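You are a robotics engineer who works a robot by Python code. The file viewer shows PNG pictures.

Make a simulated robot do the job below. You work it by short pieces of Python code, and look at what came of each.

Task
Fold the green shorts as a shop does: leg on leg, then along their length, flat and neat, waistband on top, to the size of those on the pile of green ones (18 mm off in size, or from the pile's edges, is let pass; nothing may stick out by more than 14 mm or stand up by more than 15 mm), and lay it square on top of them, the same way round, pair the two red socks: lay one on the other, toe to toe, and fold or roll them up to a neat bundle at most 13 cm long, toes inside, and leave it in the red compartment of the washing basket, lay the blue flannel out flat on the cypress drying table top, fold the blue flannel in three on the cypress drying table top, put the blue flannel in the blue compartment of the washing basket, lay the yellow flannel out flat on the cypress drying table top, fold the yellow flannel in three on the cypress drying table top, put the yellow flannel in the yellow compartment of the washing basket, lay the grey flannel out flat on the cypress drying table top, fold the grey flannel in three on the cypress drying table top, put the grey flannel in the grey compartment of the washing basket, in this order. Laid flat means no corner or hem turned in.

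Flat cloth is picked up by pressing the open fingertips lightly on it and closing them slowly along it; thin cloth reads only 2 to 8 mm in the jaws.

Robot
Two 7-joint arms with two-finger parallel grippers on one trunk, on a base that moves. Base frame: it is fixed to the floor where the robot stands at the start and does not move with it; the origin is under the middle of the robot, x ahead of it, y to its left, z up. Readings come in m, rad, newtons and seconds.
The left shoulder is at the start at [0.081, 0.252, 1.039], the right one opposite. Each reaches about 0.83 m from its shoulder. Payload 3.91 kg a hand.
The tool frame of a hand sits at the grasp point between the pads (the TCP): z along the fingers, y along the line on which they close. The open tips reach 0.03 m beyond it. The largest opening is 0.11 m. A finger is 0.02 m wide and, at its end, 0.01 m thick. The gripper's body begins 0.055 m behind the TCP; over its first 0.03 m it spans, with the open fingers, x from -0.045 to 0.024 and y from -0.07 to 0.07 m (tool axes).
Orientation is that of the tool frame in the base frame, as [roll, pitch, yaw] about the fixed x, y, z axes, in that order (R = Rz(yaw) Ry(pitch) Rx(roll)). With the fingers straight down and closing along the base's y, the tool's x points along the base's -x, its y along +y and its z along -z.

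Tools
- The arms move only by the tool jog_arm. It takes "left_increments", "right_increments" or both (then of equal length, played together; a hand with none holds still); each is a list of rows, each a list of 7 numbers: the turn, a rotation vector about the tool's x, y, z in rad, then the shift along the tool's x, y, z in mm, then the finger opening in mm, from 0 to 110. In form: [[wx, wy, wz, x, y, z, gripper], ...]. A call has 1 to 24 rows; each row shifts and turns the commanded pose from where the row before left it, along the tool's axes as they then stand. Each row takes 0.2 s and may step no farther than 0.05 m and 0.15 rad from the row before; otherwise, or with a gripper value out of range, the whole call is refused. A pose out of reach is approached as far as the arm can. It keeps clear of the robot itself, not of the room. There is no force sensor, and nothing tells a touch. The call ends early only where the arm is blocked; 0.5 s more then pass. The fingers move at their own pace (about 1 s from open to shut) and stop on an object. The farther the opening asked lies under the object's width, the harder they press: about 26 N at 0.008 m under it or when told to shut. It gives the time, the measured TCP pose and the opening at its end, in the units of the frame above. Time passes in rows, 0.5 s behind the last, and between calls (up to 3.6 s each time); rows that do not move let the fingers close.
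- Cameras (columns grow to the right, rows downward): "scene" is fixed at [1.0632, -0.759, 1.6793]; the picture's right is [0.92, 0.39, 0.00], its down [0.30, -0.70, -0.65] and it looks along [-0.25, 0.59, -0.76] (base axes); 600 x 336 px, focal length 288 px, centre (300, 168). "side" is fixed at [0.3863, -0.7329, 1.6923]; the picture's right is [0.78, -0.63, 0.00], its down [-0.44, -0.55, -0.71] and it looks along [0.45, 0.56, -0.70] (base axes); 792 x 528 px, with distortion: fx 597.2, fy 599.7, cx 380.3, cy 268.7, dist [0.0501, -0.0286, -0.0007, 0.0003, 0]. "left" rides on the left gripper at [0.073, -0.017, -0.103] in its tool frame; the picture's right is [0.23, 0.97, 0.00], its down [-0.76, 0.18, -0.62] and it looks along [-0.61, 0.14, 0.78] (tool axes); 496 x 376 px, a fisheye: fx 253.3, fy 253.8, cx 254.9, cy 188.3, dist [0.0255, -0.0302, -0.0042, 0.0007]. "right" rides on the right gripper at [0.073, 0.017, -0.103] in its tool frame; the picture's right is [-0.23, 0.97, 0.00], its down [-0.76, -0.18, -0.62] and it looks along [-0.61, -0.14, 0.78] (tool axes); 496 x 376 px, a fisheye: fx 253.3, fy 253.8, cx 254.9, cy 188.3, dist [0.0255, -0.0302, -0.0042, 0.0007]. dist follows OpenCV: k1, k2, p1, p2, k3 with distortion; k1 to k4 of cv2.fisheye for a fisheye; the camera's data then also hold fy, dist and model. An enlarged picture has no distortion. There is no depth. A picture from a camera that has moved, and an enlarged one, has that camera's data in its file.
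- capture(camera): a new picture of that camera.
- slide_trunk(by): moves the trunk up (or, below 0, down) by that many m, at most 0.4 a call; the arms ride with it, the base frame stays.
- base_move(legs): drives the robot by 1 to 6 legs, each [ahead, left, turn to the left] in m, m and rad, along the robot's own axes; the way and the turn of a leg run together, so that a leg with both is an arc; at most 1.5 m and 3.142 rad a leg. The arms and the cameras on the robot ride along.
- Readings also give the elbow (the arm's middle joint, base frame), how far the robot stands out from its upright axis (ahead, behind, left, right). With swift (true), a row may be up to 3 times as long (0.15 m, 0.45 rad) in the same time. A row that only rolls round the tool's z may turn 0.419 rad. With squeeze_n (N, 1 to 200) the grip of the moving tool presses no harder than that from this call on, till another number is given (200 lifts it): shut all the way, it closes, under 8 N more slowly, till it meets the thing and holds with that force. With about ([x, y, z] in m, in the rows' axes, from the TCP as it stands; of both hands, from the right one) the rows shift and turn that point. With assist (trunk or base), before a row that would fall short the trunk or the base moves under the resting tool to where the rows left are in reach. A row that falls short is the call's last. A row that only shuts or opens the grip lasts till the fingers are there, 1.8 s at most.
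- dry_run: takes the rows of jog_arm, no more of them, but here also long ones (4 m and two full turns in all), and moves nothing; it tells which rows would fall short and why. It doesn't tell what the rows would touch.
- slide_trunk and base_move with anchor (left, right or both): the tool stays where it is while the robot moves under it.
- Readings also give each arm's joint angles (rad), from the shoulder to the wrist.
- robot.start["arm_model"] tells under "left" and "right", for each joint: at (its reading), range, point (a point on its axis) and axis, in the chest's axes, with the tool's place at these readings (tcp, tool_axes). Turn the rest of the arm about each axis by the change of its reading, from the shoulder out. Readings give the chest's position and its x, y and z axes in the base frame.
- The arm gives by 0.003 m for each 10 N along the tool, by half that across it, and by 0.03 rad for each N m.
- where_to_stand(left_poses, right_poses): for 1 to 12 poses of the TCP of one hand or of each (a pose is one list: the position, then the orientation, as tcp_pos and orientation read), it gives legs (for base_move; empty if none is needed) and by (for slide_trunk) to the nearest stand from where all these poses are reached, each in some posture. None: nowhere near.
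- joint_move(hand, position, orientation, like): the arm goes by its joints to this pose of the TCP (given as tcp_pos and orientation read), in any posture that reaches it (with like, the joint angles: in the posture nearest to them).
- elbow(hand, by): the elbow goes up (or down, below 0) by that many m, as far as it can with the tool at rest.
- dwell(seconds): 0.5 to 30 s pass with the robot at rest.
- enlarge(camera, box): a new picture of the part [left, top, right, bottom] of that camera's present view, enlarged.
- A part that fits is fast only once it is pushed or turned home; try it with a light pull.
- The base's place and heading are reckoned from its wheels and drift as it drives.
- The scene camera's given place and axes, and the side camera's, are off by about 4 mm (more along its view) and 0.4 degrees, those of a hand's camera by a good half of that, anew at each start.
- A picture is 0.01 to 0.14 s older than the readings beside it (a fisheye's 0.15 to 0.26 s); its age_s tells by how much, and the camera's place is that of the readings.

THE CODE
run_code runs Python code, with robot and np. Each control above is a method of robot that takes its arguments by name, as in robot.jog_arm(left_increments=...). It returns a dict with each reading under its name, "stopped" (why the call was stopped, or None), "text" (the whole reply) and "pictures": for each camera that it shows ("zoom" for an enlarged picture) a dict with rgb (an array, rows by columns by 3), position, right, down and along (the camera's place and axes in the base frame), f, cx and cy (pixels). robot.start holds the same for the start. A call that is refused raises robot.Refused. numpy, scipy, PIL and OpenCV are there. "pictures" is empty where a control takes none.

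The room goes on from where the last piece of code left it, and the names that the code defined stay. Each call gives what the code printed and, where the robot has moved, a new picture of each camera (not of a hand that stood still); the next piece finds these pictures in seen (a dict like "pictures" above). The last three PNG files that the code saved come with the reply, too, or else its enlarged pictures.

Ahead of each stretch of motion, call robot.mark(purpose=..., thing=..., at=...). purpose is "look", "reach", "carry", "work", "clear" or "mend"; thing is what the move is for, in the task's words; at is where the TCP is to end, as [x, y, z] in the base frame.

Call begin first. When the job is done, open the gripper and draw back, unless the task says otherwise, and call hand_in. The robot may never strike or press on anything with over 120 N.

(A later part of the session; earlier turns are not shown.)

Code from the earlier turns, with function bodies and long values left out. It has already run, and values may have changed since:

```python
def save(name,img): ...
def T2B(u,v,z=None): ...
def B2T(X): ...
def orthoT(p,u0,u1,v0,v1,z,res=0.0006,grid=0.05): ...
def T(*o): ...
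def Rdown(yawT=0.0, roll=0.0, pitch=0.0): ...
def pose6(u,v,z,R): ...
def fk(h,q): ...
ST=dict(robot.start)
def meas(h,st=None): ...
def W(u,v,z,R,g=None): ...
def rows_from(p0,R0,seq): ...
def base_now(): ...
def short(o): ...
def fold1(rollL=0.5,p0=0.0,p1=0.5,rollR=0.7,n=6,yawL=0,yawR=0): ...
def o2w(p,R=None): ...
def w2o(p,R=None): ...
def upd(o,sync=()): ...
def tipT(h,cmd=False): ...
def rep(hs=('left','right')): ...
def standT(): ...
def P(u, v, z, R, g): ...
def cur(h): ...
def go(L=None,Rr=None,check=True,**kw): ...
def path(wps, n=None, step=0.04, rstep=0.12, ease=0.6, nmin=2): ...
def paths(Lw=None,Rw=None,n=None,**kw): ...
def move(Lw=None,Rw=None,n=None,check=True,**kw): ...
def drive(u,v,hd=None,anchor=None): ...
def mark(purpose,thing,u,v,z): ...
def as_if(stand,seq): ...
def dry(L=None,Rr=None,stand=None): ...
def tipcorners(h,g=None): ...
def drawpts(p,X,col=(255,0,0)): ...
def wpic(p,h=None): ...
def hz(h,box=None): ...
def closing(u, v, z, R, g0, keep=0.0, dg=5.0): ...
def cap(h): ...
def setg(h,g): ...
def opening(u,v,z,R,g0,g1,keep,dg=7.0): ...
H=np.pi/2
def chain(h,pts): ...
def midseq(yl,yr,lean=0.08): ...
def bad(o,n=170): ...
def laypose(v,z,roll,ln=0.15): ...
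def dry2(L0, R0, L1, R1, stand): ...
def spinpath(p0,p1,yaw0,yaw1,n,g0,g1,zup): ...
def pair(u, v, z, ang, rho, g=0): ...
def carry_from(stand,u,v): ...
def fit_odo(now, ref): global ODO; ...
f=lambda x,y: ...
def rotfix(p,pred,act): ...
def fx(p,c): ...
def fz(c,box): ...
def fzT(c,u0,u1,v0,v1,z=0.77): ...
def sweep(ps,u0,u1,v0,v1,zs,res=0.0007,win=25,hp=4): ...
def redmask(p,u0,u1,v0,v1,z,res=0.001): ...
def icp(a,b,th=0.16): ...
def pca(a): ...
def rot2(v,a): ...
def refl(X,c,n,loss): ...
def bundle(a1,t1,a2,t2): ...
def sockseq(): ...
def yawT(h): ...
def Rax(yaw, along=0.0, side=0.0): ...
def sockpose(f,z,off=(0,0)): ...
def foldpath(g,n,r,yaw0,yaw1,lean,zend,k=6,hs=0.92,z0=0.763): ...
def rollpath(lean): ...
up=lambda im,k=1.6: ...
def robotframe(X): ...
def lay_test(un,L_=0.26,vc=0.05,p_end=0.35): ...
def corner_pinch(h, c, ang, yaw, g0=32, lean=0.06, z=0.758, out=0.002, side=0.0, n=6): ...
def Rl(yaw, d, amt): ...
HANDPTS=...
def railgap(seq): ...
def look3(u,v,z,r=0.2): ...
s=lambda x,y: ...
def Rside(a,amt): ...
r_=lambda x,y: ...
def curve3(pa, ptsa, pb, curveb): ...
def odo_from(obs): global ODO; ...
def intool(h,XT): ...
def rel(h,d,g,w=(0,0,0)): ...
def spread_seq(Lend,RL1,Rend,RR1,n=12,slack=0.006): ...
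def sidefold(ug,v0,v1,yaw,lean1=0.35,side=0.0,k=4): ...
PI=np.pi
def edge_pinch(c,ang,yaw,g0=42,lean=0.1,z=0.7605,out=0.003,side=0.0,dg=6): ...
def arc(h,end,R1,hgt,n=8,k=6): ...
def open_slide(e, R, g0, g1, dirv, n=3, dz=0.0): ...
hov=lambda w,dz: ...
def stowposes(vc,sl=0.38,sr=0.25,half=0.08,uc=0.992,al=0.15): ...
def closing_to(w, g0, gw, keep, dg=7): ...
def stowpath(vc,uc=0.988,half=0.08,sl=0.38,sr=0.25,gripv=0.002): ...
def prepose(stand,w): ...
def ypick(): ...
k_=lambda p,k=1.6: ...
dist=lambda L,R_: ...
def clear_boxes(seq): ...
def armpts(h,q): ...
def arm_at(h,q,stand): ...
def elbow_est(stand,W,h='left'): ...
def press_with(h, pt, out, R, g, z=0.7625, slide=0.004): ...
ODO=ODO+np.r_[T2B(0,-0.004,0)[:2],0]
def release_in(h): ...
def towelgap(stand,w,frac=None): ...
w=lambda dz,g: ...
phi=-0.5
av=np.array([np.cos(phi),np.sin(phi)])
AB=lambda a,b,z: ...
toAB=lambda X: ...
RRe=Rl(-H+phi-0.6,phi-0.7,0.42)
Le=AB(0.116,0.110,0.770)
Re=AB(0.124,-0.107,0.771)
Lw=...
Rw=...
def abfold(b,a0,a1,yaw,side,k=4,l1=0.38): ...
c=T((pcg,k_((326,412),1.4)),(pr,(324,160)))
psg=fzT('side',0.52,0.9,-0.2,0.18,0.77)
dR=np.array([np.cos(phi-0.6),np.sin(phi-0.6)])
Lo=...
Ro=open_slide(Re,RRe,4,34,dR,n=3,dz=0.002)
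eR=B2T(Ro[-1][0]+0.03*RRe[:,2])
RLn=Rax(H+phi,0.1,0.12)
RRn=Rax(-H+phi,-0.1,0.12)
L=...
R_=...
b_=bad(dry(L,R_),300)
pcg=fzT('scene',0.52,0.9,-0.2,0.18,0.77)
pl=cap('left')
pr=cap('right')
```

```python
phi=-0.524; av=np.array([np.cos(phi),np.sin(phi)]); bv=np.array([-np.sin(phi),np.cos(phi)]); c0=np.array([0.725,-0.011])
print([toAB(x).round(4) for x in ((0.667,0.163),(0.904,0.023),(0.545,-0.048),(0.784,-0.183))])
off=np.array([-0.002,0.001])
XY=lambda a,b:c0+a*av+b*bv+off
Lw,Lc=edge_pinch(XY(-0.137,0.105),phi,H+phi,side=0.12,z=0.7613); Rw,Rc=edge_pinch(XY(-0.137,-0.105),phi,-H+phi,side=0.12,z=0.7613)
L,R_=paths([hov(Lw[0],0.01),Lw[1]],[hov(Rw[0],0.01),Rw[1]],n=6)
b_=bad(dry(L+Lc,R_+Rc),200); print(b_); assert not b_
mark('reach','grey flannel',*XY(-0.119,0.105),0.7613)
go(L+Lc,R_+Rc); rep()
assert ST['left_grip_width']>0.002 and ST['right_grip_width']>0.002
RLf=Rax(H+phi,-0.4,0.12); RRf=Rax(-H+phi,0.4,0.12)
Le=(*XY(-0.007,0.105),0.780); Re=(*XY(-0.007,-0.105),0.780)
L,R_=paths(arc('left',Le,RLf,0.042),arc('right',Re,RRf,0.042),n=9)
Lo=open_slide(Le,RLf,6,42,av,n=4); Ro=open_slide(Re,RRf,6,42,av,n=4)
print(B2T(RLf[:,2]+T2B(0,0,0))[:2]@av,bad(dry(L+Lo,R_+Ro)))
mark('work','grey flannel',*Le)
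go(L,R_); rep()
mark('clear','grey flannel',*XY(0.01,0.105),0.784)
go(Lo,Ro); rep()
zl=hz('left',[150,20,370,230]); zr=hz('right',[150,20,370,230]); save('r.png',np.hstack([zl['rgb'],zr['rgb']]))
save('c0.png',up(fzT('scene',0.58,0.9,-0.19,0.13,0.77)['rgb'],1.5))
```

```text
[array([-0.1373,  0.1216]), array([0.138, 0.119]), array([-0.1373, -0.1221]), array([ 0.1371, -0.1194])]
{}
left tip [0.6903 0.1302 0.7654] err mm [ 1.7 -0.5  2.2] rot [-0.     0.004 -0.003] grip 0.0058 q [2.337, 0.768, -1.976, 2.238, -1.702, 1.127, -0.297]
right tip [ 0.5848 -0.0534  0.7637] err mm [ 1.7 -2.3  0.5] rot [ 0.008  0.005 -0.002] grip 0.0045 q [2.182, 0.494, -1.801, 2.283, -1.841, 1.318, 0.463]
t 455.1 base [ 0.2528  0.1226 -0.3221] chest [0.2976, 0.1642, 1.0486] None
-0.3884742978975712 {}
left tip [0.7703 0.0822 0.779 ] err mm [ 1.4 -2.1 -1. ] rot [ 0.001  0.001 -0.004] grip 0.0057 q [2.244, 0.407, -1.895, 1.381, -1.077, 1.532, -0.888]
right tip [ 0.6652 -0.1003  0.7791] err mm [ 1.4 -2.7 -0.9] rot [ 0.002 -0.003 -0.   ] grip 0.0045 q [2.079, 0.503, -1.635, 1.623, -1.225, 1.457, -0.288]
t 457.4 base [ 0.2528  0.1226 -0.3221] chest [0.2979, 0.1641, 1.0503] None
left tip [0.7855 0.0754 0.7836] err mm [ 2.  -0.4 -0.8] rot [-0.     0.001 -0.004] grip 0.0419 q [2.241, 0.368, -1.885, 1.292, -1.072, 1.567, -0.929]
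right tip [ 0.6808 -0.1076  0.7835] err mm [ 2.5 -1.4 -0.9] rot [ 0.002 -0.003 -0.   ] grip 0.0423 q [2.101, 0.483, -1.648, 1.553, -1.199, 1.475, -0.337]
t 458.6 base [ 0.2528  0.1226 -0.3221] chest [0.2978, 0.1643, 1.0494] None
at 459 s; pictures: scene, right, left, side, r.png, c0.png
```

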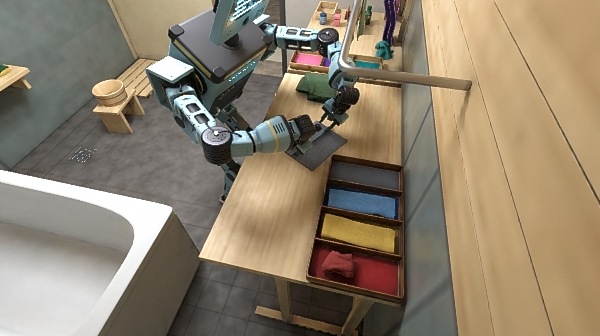

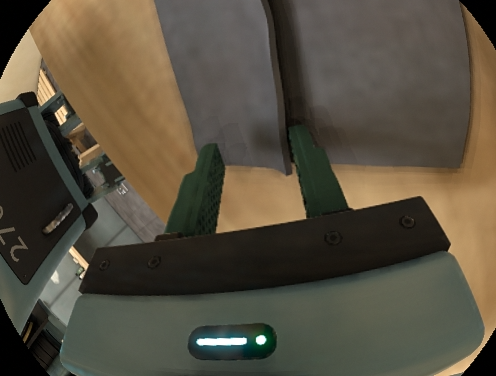

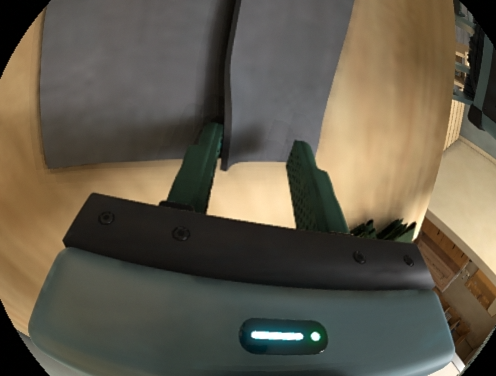

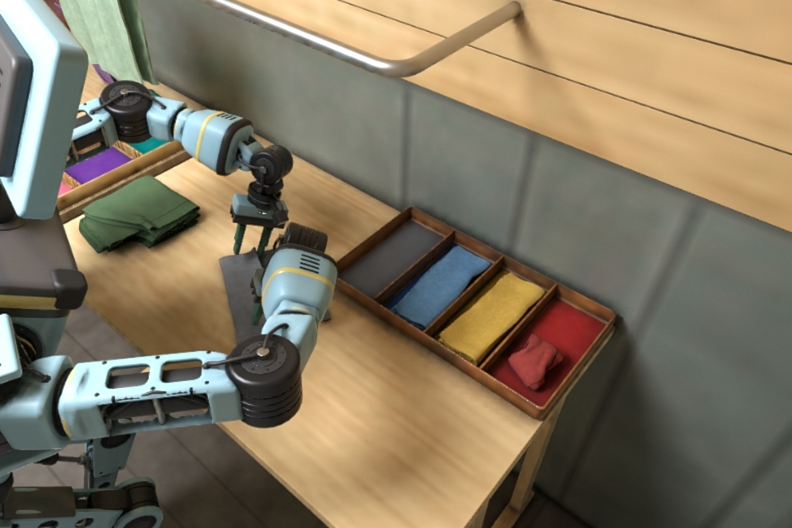

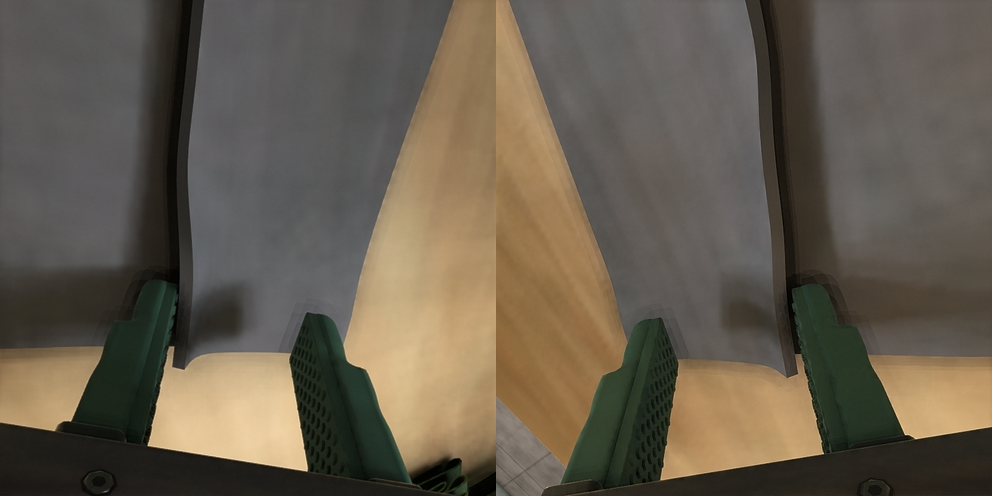

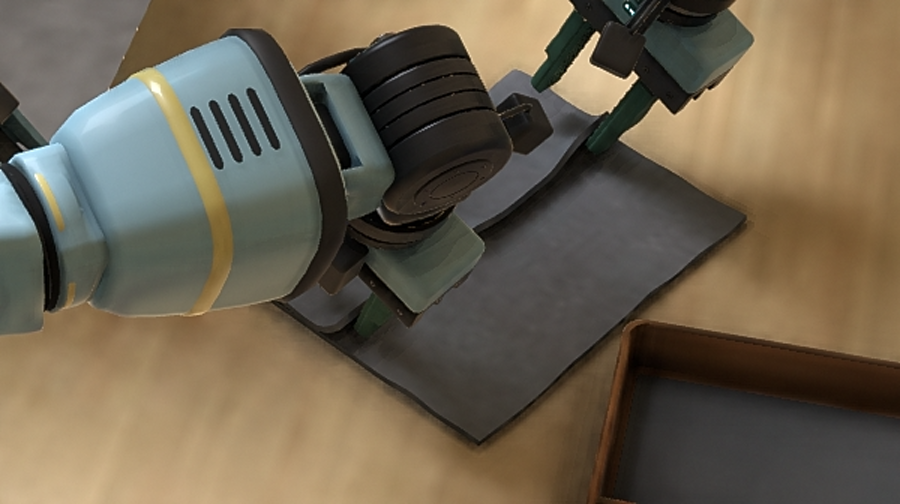

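```python
Lw2,Lc=edge_pinch(XY(0.138,0.103),phi+PI,H+phi,side=0.12,z=0.7613); Rw2,Rc=edge_pinch(XY(0.137,-0.103),phi+PI,-H+phi,side=0.12,z=0.7613)
L,R_=paths([P(*XY(0.028,0.106),0.805,RLf,42),hov(Lw2[0],0.025)],[P(*XY(0.028,-0.106),0.805,RRf,42),hov(Rw2[0],0.025)],n=6)
b_=bad(dry(L+Lw2+Lc,R_+Rw2+Rc),200); print(b_,clear_boxes(L+Lw2+Lc),clear_boxes(R_+Rw2+Rc)); assert not b_
mark('reach','grey flannel',*XY(0.12,0.103),0.808)
go(L,R_); rep()
pl=cap('left'); pr=cap('right')
save('l.png',np.hstack([orthoT(pl,0.58,0.93,-0.22,0.15,0.766),orthoT(pr,0.58,0.93,-0.22,0.15,0.766)]))
pcg=fzT('scene',0.58,0.9,-0.19,0.13,0.77); save('c0.png',up(pcg['rgb'],1.5))
save('r.png',np.hstack([pl['rgb'],pr['rgb']]))
```

```text
{} {'pile': 0.14, 'basket': 0.081} {'pile': 0.344, 'basket': 0.033}
left tip [0.881  0.0193 0.8072] err mm [ 2.6  0.6 -1.1] rot [ 0.007  0.004 -0.001] grip 0.0419 q [2.253, 0.23, -1.833, 0.979, -1.204, 1.461, -1.07]
right tip [ 0.7755 -0.161   0.8056] err mm [ 1.7 -2.  -2.7] rot [ 0.002  0.007 -0.002] grip 0.0423 q [2.176, 0.419, -1.646, 1.342, -1.391, 1.447, -0.461]
t 460.3 base [ 0.2528  0.1226 -0.3221] chest [0.2978, 0.1644, 1.0494] None
at 460 s; pictures: scene, right, left, side, l.png, c0.png, r.png
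```

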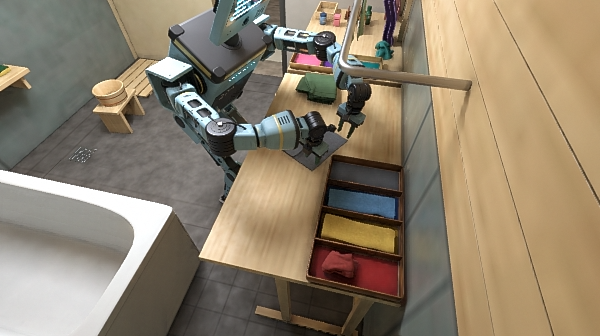

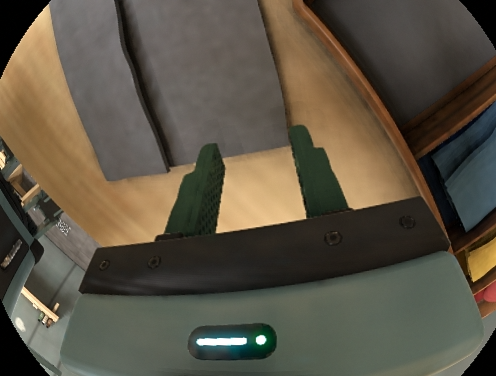

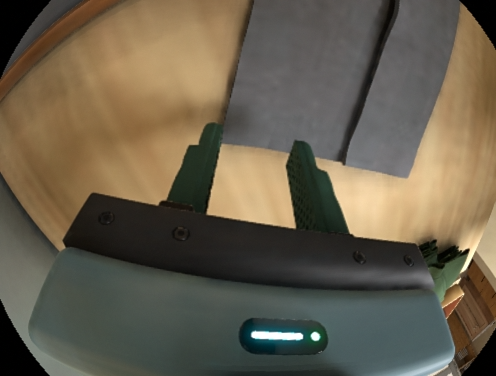

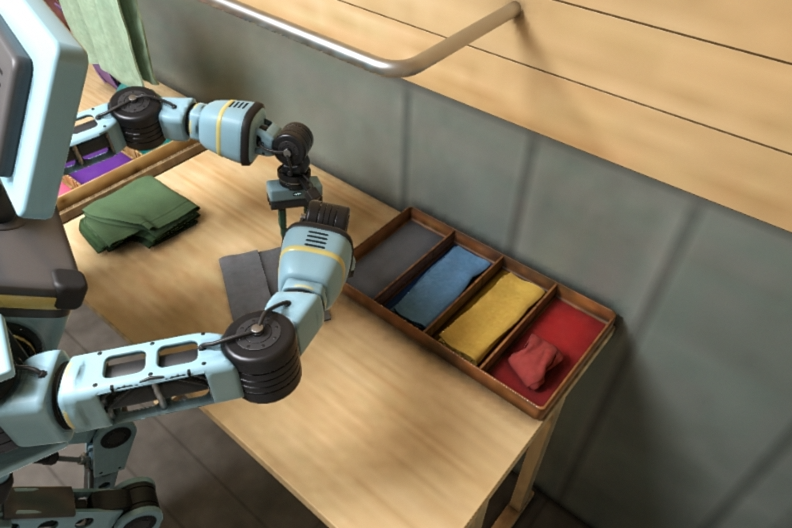

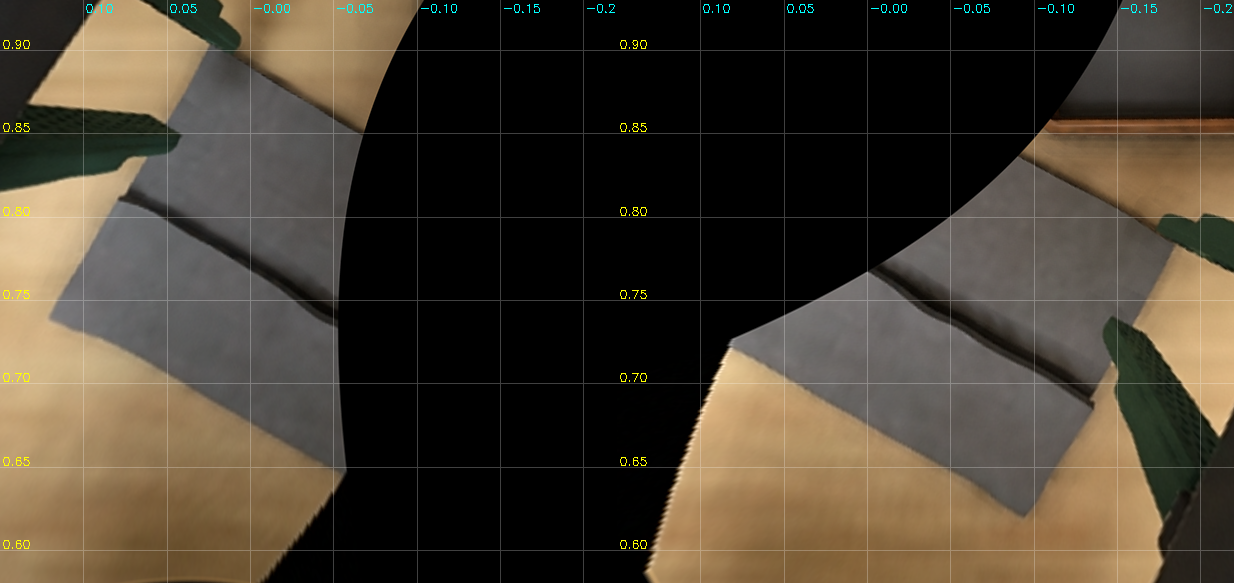

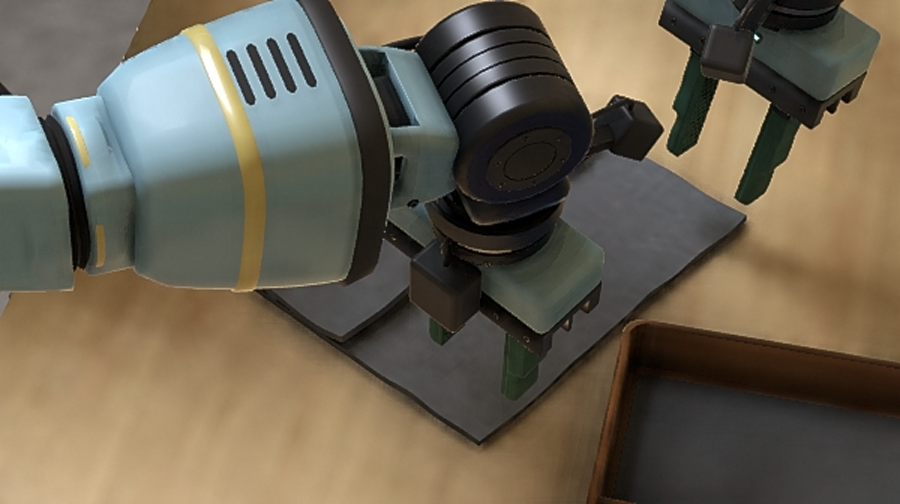

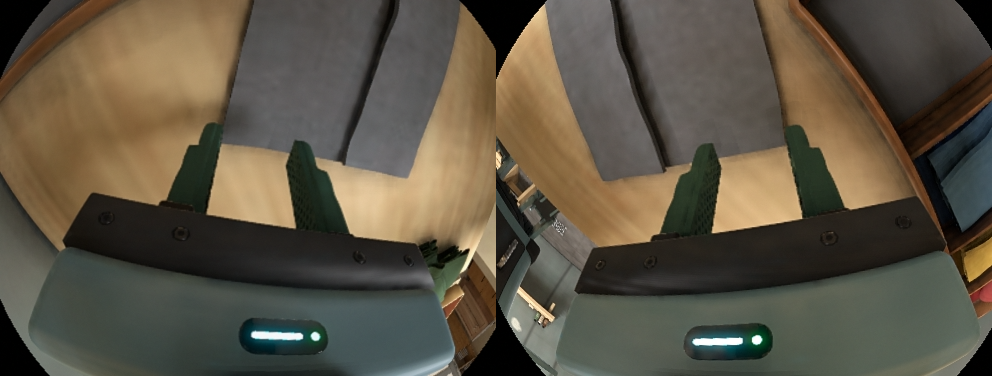

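```python
L,R_=paths(Lw2[1:],Rw2[1:],n=3)
mark('reach','grey flannel',*XY(0.12,0.103),0.7613)
go(L+Lc,R_+Rc); rep()
assert ST['left_grip_width']>0.002 and ST['right_grip_width']>0.002
RLf=Rax(H+phi,0.37,0.12); RRf=Rax(-H+phi,-0.37,0.12)
Le=(*XY(-0.009,0.104),0.7865); Re=(*XY(-0.007,-0.104),0.7865)
L,R_=paths(arc('left',Le,RLf,0.044),arc('right',Re,RRf,0.044),n=9)
Lo=open_slide(Le,RLf,6,42,-av,n=4); Ro=open_slide(Re,RRf,6,42,-av,n=4)
b_=bad(dry(L+Lo,R_+Ro),250); print(B2T(RLf[:,2]+T2B(0,0,0))[:2]@av,b_); assert not b_
mark('work','grey flannel',*Le)
go(L,R_); rep()
mark('clear','grey flannel',*XY(-0.026,0.104),0.79)
go(Lo,Ro); rep()
zl=hz('left',[150,20,370,230]); zr=hz('right',[150,20,370,230]); save('r.png',np.hstack([zl['rgb'],zr['rgb']]))
save('c0.png',up(fzT('scene',0.6,0.85,-0.15,0.13,0.77)['rgb'],1.5))
```

```text
left tip [0.8631 0.027  0.7623] err mm [ 1.2 -1.4 -0.8] rot [ 0.001 -0.004 -0.001] grip 0.0043 q [2.211, 0.284, -1.881, 1.112, -1.232, 1.347, -1.012]
right tip [ 0.7603 -0.1521  0.7648] err mm [ 2.7 -2.2  1.6] rot [ 0.002 -0.004 -0.004] grip 0.0067 q [2.122, 0.438, -1.698, 1.419, -1.44, 1.349, -0.408]
t 468.0 base [ 0.2528  0.1226 -0.3221] chest [0.296, 0.1646, 1.0501] None
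0.36074016231193057 {}
left tip [0.7677 0.0837 0.786 ] err mm [ 0.8 -0.8 -0.5] rot [0.003 0.005 0.   ] grip 0.0043 q [2.409, 0.695, -2.03, 2.117, -1.901, 0.99, -0.239]
right tip [ 0.6693 -0.0967  0.7857] err mm [ 4.6  0.8 -0.7] rot [0.002 0.009 0.001] grip 0.0063 q [2.251, 0.506, -1.836, 2.18, -2.019, 1.351, 0.386]
t 470.3 base [ 0.2528  0.1226 -0.3221] chest [0.2963, 0.1647, 1.0502] None
left tip [0.7564 0.0921 0.7913] err mm [3.8 0.1 0.7] rot [ 0.003  0.005 -0.002] grip 0.0419 q [2.419, 0.726, -2.026, 2.182, -1.916, 1.012, -0.208]
right tip [ 0.6532 -0.091   0.7884] err mm [ 3.3 -2.2 -2.2] rot [ 0.006 -0.     0.   ] grip 0.0414 q [2.251, 0.503, -1.829, 2.238, -2.033, 1.381, 0.443]
t 471.5 base [ 0.2528  0.1226 -0.3221] chest [0.2963, 0.1647, 1.0502] None
at 472 s; pictures: scene, right, left, side, r.png, c0.png
```

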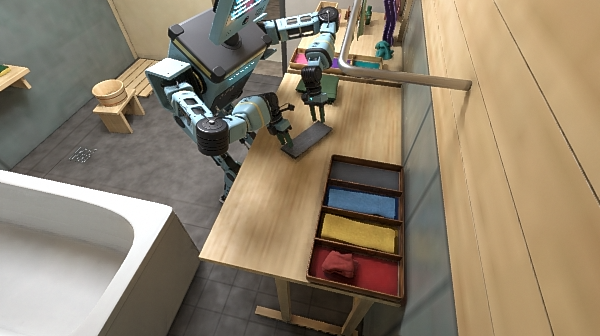

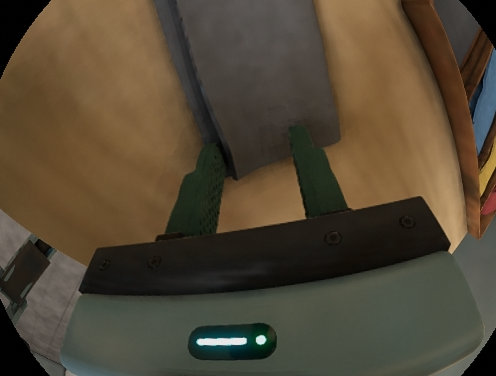

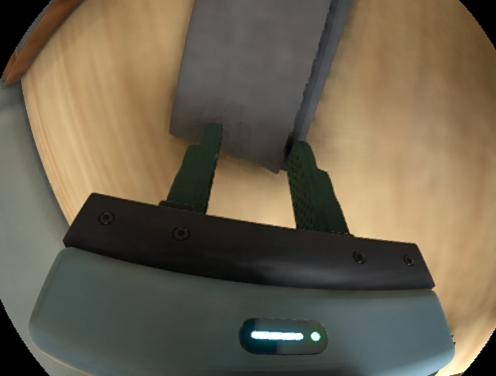

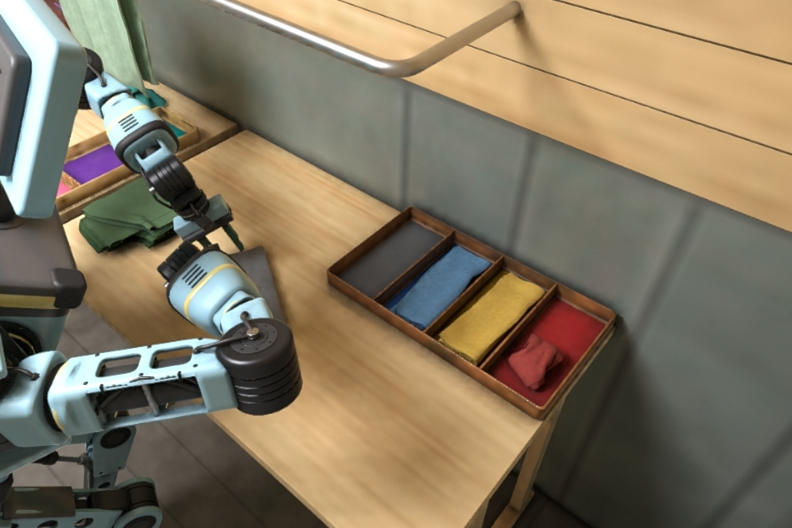

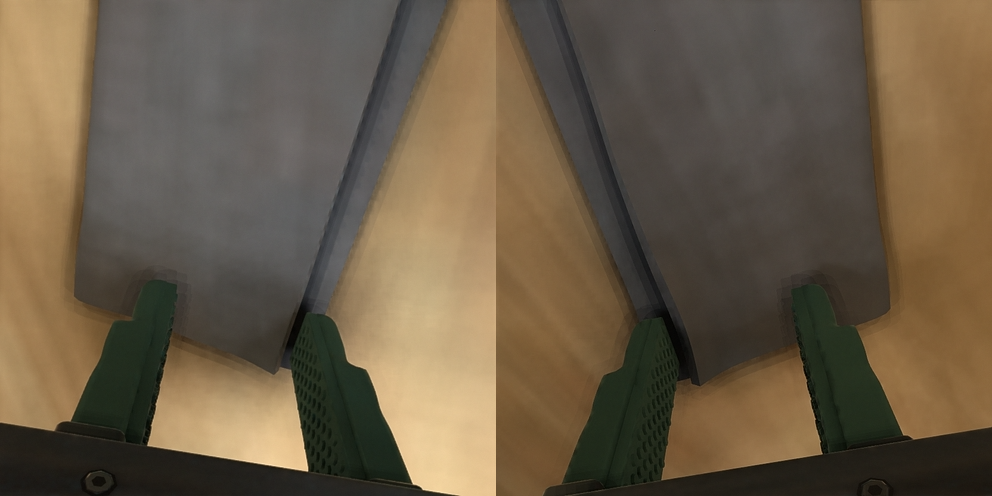

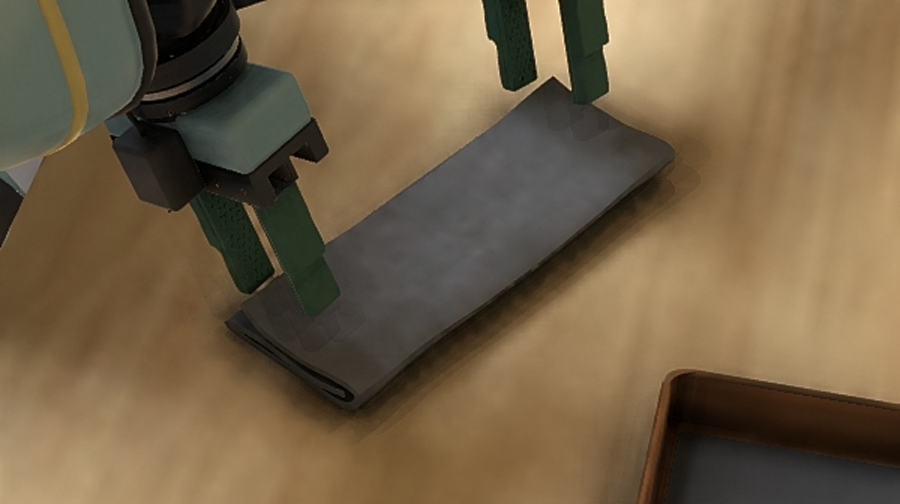

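```python
Lw=[P(*XY(-0.04,0.106),0.815,RLf,46),P(*XY(-0.034,0.104),0.85,Rax(H+phi,0.2,0.0),52)]
Rw=[P(*XY(-0.04,-0.106),0.815,RRf,46),P(*XY(-0.032,-0.104),0.85,Rax(-H+phi,-0.2,0.22),52)]
b_=bad(dry(*paths(Lw,Rw,n=5))); print(b_); assert not b_
mark('clear','grey flannel',*XY(-0.034,0.104),0.85)
move(Lw,Rw,n=5); upd(robot.dwell(seconds=1.0)); rep()
pl=cap('left'); pr=cap('right')
save('l.png',np.hstack([orthoT(pl,0.58,0.87,-0.19,0.15,0.772),orthoT(pr,0.58,0.87,-0.19,0.15,0.772)]))
pcg=fzT('scene',0.6,0.85,-0.15,0.13,0.77); save('c.png',up(pcg['rgb'],1.5))
def stow_in(vc,uc=0.989,half=0.102,sl=0.17,sr=0.38,gripv=0.008):
    pts=[(-0.025,-0.026,0.875,0.16),(0,-0.031,0.84,0.2),(0,-0.022,0.811,0.21),(0,gripv,0.787,0.21)]
    Lw=[P(uc+half+du,vc+dv,z,Rax(0,al,-sl),0) for du,dv,z,al in pts]
    Rw=[P(uc-half+du,vc+dv,z+0.001,Rax(-PI,-al,sr),0) for du,dv,z,al in pts]
    return Lw,Rw
Lw,Rw=stow_in(-0.176); print(max(B2T(p+HANDPTS@R.T)[:,0].max() for p,R,g in Lw))
mid=[P(*XY(0,0.103),0.9,Rax(H+phi,0.1,0),0)],[P(*XY(0,-0.103),0.9,Rax(-H+phi,-0.1,0.22),0)]
for st in [(0.36,0.03,-0.5),(0.37,0.0,-0.5),(0.38,0.02,-0.6),(0.37,-0.03,-0.5),(0.38,-0.01,-0.42),(0.39,0.05,-0.55)]:
    print(st,bad(dry(Lw,Rw,stand=st),150))
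```

```text
{}
left tip [0.7465 0.0965 0.8488] err mm [ 1.1 -0.3 -1.2] rot [-0.     0.004  0.002] grip 0.052 q [2.567, 0.628, -1.965, 2.08, -1.534, 1.216, -0.354]
right tip [ 0.6457 -0.0863  0.849 ] err mm [ 3.  -1.8 -1. ] rot [0.009 0.004 0.   ] grip 0.0517 q [2.316, 0.618, -1.67, 2.217, -1.716, 1.312, 0.262]
t 474.3 base [ 0.2528  0.1226 -0.3221] chest [0.2964, 0.1647, 1.05] None
1.127248969621359
(0.36, 0.03, -0.5) {}
(0.37, 0.0, -0.5) {}
(0.38, 0.02, -0.6) {}
(0.37, -0.03, -0.5) {}
(0.38, -0.01, -0.42) {}
(0.39, 0.05, -0.55) {}
at 474 s; pictures: scene, right, left, side, l.png, c.png
```

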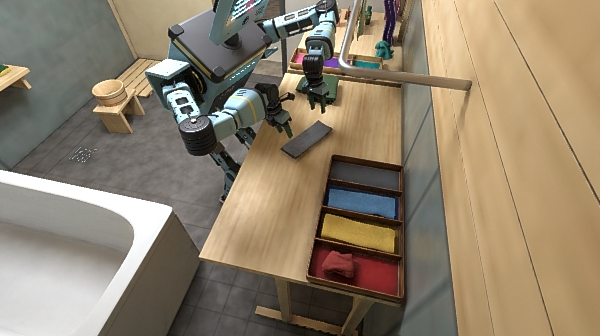

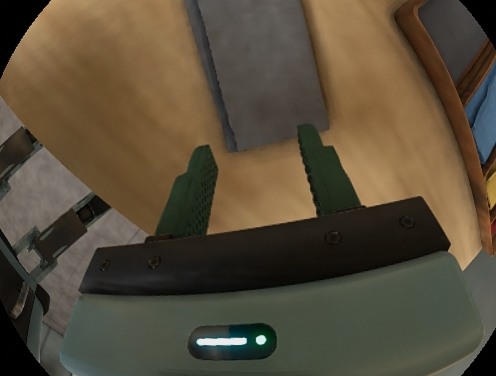

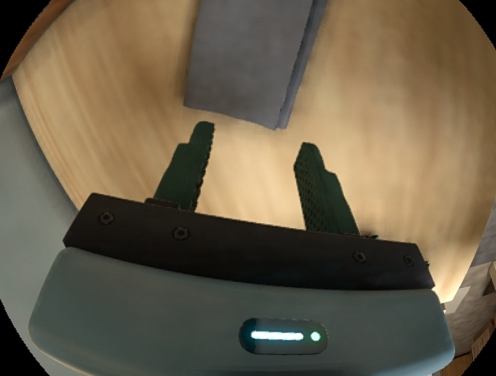

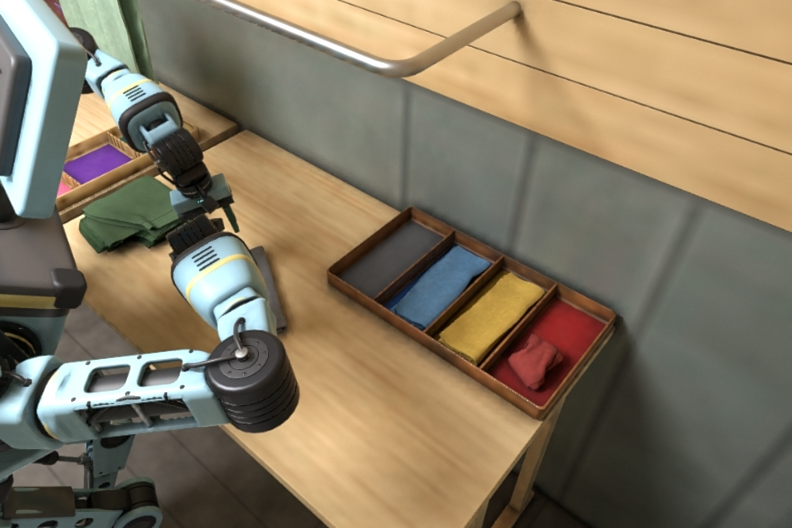

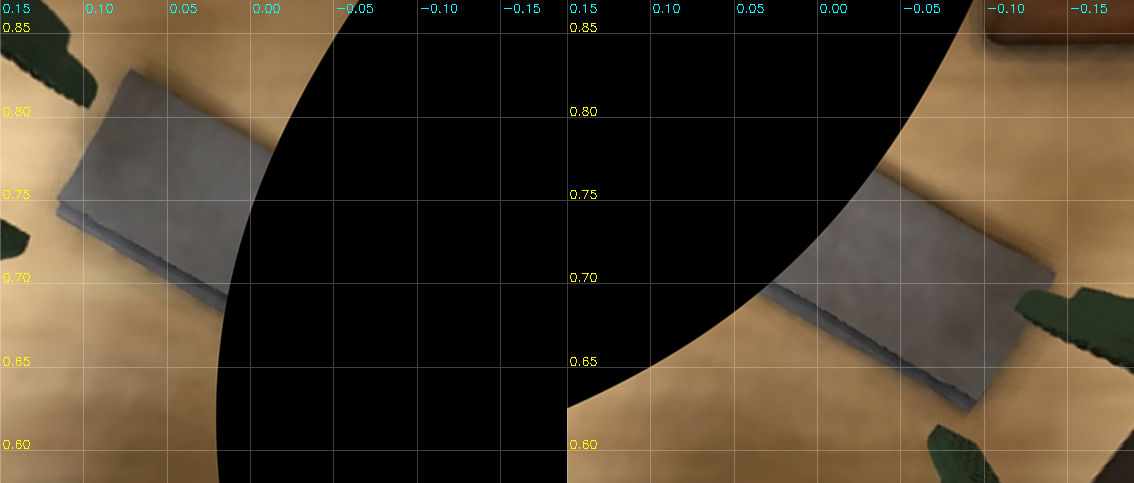

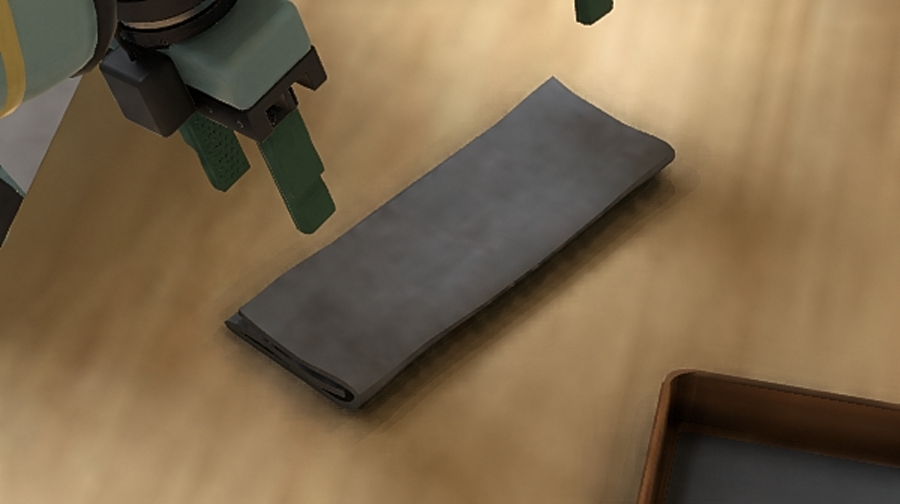

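```python
import inspect
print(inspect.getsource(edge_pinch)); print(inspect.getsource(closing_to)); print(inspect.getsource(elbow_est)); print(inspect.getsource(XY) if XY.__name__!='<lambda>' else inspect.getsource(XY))
rep(); print(ODO)
ps=cap('side'); pc=cap('scene'); pl=cap('left'); pr=cap('right')
save('a.png',ps['rgb'])
save('b.png',np.hstack([pl['rgb'],pr['rgb']]))
save('c.png',np.hstack([orthoT(pl,0.56,0.9,-0.2,0.2,0.766),orthoT(pr,0.56,0.9,-0.2,0.2,0.766)]))
```

```text
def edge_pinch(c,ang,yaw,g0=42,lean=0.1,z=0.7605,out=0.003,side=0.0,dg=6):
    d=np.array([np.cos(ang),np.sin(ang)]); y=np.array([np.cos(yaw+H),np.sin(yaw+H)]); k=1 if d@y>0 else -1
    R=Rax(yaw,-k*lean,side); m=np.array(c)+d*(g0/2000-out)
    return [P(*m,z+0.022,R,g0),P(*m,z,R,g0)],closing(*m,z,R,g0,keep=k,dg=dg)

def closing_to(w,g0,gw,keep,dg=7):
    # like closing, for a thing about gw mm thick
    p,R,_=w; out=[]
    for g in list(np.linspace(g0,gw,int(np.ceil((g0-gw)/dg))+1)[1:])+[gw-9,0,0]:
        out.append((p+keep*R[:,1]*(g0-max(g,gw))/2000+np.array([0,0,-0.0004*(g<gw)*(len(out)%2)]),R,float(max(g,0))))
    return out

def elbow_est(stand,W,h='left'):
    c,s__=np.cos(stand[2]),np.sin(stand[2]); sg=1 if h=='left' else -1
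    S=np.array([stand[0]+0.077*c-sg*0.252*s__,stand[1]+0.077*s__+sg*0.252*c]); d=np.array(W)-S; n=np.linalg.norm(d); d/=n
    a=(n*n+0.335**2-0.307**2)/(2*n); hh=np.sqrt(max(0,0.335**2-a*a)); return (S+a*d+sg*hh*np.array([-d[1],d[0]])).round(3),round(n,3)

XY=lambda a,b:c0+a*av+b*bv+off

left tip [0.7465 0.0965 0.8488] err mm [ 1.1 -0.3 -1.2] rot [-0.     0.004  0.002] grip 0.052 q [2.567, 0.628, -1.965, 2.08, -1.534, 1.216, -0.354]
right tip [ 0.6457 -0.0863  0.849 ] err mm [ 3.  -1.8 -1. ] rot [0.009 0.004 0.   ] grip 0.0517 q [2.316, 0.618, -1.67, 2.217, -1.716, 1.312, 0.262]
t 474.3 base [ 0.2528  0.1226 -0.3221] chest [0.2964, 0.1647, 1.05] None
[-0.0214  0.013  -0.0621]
at 474 s; pictures: a.png, b.png, c.png
```

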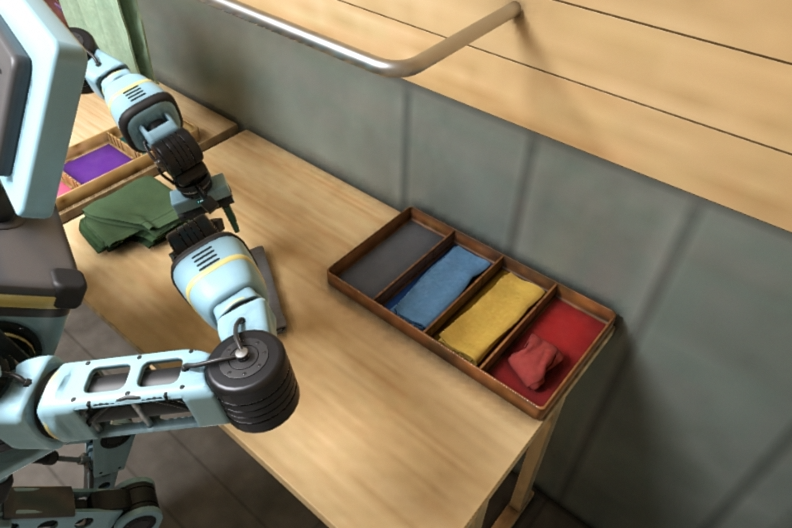

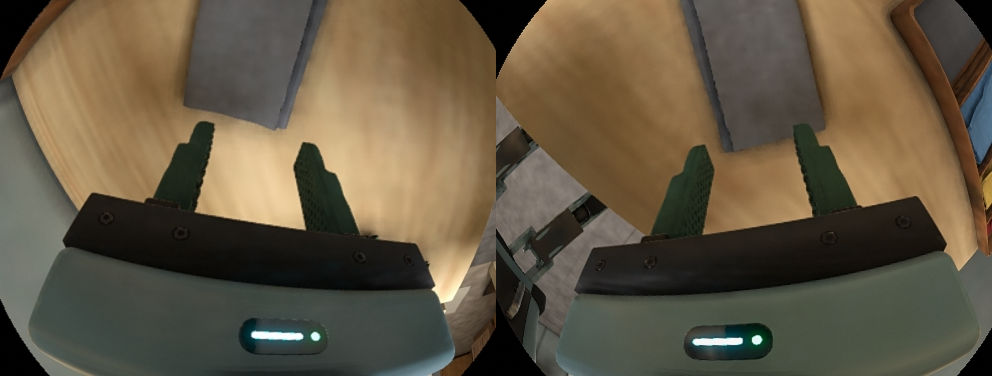

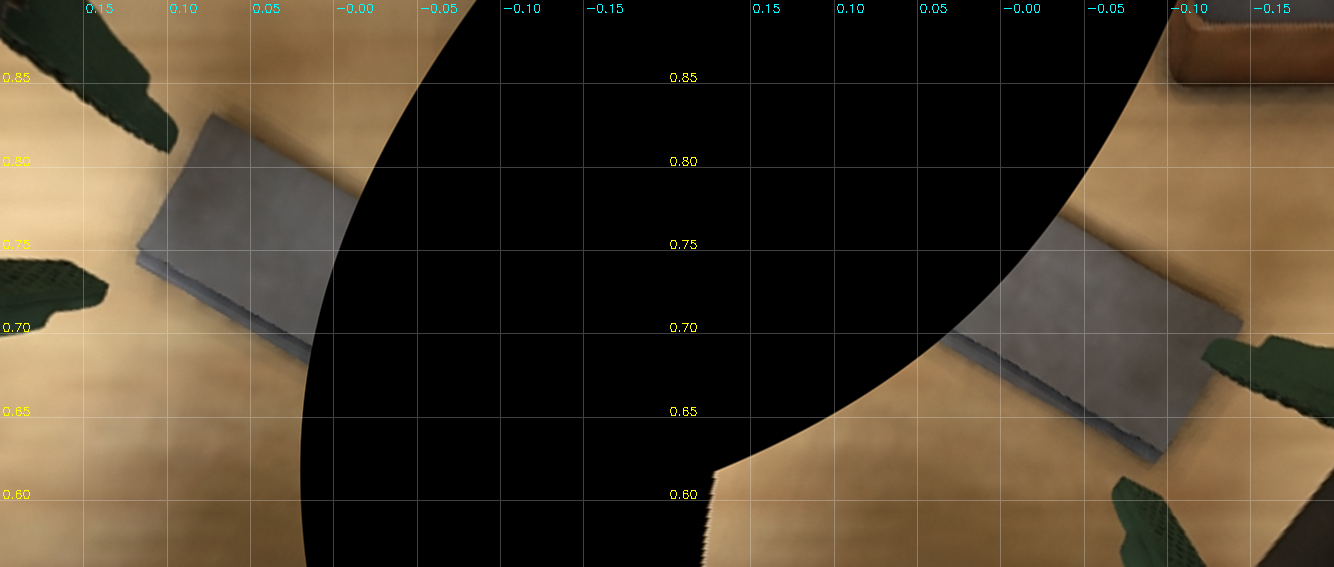

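```python
LwP,_=edge_pinch(XY(-0.049,0.102),phi,H+phi,g0=54,lean=0.18,z=0.7672,side=0.0,dg=7)
RwP,_=edge_pinch(XY(-0.049,-0.102),phi,-H+phi,g0=54,lean=0.18,z=0.7690,side=0.22,dg=7)
Lc=closing_to(LwP[1],54,16,-1); Rc=closing_to(RwP[1],54,16,1)
tip=lambda w:B2T(w[0]+0.03*w[1][:,2])
print(tip(Lc[-1]),toAB(tip(Lc[-1])[:2]),tip(Rc[-1]),toAB(tip(Rc[-1])[:2]))
L,R_=paths(LwP,RwP,n=5)
print(bad(dry(L+Lc,R_+Rc)))
print('elbow now',arm_at('left',ST['left_joint angles'],standT())[3:6].round(3), [k for k in ST.keys()])
def pair(cu,cv,z,rot,al,sl,sr,half=0.102):
    # rot = direction from the right hand to the left one (table axes)
    d=np.array([np.cos(rot),np.sin(rot)])*half
    return P(cu+d[0],cv+d[1],z,Rax(rot,al,-sl),0),P(cu-d[0],cv-d[1],z,Rax(rot-PI,-al,sr),0)
m=(tip(Lc[-1])+tip(Rc[-1]))/2; print(m)
w1=pair(m[0]+0.005,m[1]-0.003,0.812,H+phi,0.17,0.0,0.22)
for stand in [(0.37,0.0,-0.5),(0.36,0.03,-0.5),(0.37,-0.03,-0.5)]:
  for (cu,cv,rot) in [(0.77,-0.01,0.55),(0.79,0.0,0.4),(0.80,0.01,0.3)]:
    w2=pair(cu,cv,0.895,rot,0.12,0.1,0.3)
    b_=bad(dry([w1[0],w2[0]],[w1[1],w2[1]]),100)
    s0=standT(); a=stand[2]-s0[2]; Rz=np.array([[np.cos(a),-np.sin(a)],[np.sin(a),np.cos(a)]]); c_=Rz@(np.array([cu,cv])-s0[:2])+stand[:2]
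    print(stand,(cu,cv,rot),b_,'after drive',c_.round(3),round(rot+a,2),'gap',towelgap(s0,w2[0],1),elbow_est(s0,B2T(w2[0][0]-0.19*w2[0][1][:,2])[:2]))
  Lw,Rw=stow_in(-0.176)
  print('stow',[ (towelgap(stand,w,1),elbow_est(stand,B2T(w[0]-0.19*w[1][:,2])[:2])) for w in (Lw[0],Lw[-1])])
```

```text
[0.7686 0.0815 0.7706] [-0.0085  0.1019] [ 0.6663 -0.0955  0.7724] [-0.0085 -0.1025]
{}
elbow now [[0.713 0.417 1.142]
 [0.731 0.318 1.122]
 [0.71  0.118 1.064]] ['stopped', 'text', 'time_s', 'left_tcp_pos', 'left_orientation', 'left_grip_width', 'left_joint angles', 'left_elbow', 'right_tcp_pos', 'right_orientation', 'right_grip_width', 'right_joint angles', 'right_elbow', 'trunk travel left (down, up)', 'robot x, y, heading', 'stands out', 'chest position', 'chest axes', 'pictures', 'arm_model', "left joints allow a turn about the tool's z of", "right joints allow a turn about the tool's z of", 'stopped in leg 1']
[ 0.7174 -0.007   0.7715]
(0.37, 0.0, -0.5) (0.77, -0.01, 0.55) {} after drive [ 0.856 -0.222] 0.37 gap 0.061 (array([0.74, 0.35]), np.float64(0.506))
(0.37, 0.0, -0.5) (0.79, 0.0, 0.4) {} after drive [ 0.877 -0.216] 0.22 gap 0.066 (array([0.741, 0.341]), np.float64(0.529))
(0.37, 0.0, -0.5) (0.8, 0.01, 0.3) {} after drive [ 0.889 -0.208] 0.12 gap 0.068 (array([0.741, 0.338]), np.float64(0.54))
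stow [(0.262, (array([0.883, 0.103]), np.float64(0.587))), (0.228, (array([0.89 , 0.137]), np.float64(0.583)))]
(0.36, 0.03, -0.5) (0.77, -0.01, 0.55) {} after drive [ 0.846 -0.192] 0.37 gap 0.061 (array([0.74, 0.35]), np.float64(0.506))
(0.36, 0.03, -0.5) (0.79, 0.0, 0.4) {} after drive [ 0.867 -0.186] 0.22 gap 0.066 (array([0.741, 0.341]), np.float64(0.529))
(0.36, 0.03, -0.5) (0.8, 0.01, 0.3) {} after drive [ 0.879 -0.178] 0.12 gap 0.068 (array([0.741, 0.338]), np.float64(0.54))
stow [(0.277, (array([0.859, 0.088]), np.float64(0.613))), (0.241, (array([0.871, 0.124]), np.float64(0.607)))]
(0.37, -0.03, -0.5) (0.77, -0.01, 0.55) {} after drive [ 0.856 -0.252] 0.37 gap 0.061 (array([0.74, 0.35]), np.float64(0.506))
(0.37, -0.03, -0.5) (0.79, 0.0, 0.4) {} after drive [ 0.877 -0.246] 0.22 gap 0.066 (array([0.741, 0.341]), np.float64(0.529))
(0.37, -0.03, -0.5) (0.8, 0.01, 0.3) {} after drive [ 0.889 -0.238] 0.12 gap 0.068 (array([0.741, 0.338]), np.float64(0.54))
stow [(0.258, (array([0.89 , 0.107]), np.float64(0.57))), (0.227, (array([0.893, 0.139]), np.float64(0.568)))]
at 474 s; pictures: scene, side
```

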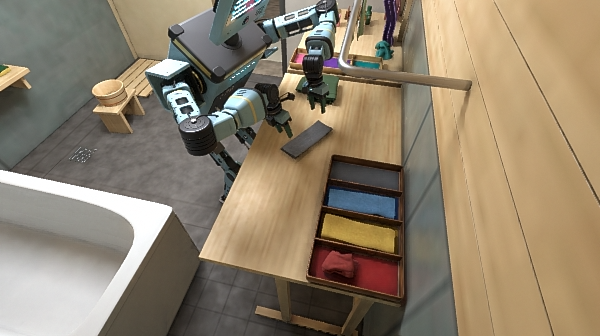

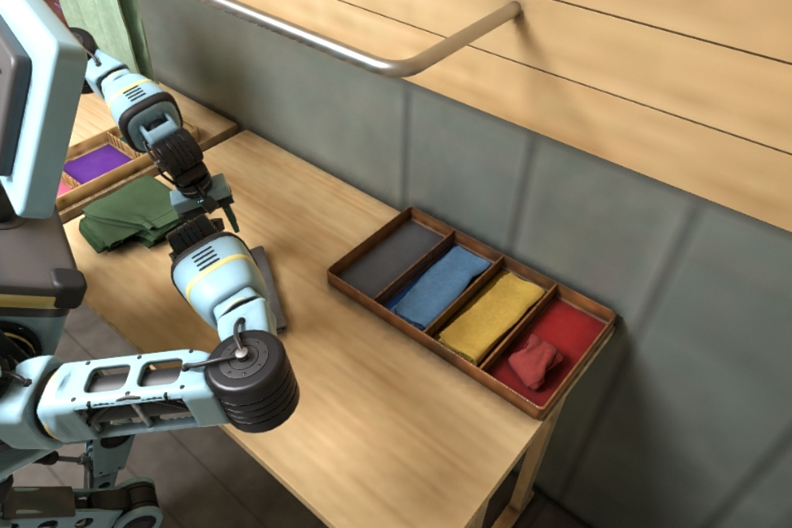

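```python
L,R_=paths(LwP,RwP,n=5)
mark('reach','grey flannel',*tip(Lc[-1]))
go(L+Lc,R_+Rc); rep()
zl=hz('left',[140,20,370,250]); zr=hz('right',[140,20,370,250]); save('r.png',np.hstack([zl['rgb'],zr['rgb']]))
pc=fzT('scene',0.6,0.85,-0.15,0.13,0.77); save('c.png',up(pc['rgb'],1.5))
```

```text
left tip [0.7692 0.0796 0.773 ] err mm [ 1.3 -1.8  2.5] rot [ 0.004  0.008 -0.002] grip 0.0147 q [2.423, 0.545, -2.035, 1.946, -1.646, 1.122, -0.372]
right tip [ 0.6686 -0.0981  0.7735] err mm [ 2.9 -2.1  1.1] rot [ 0.005  0.003 -0.003] grip 0.0085 q [2.189, 0.607, -1.77, 2.108, -1.862, 1.21, 0.197]
t 478.0 base [ 0.2528  0.1226 -0.3221] chest [0.2996, 0.1658, 1.0469] None
at 478 s; pictures: scene, right, left, side, r.png, c.png
```

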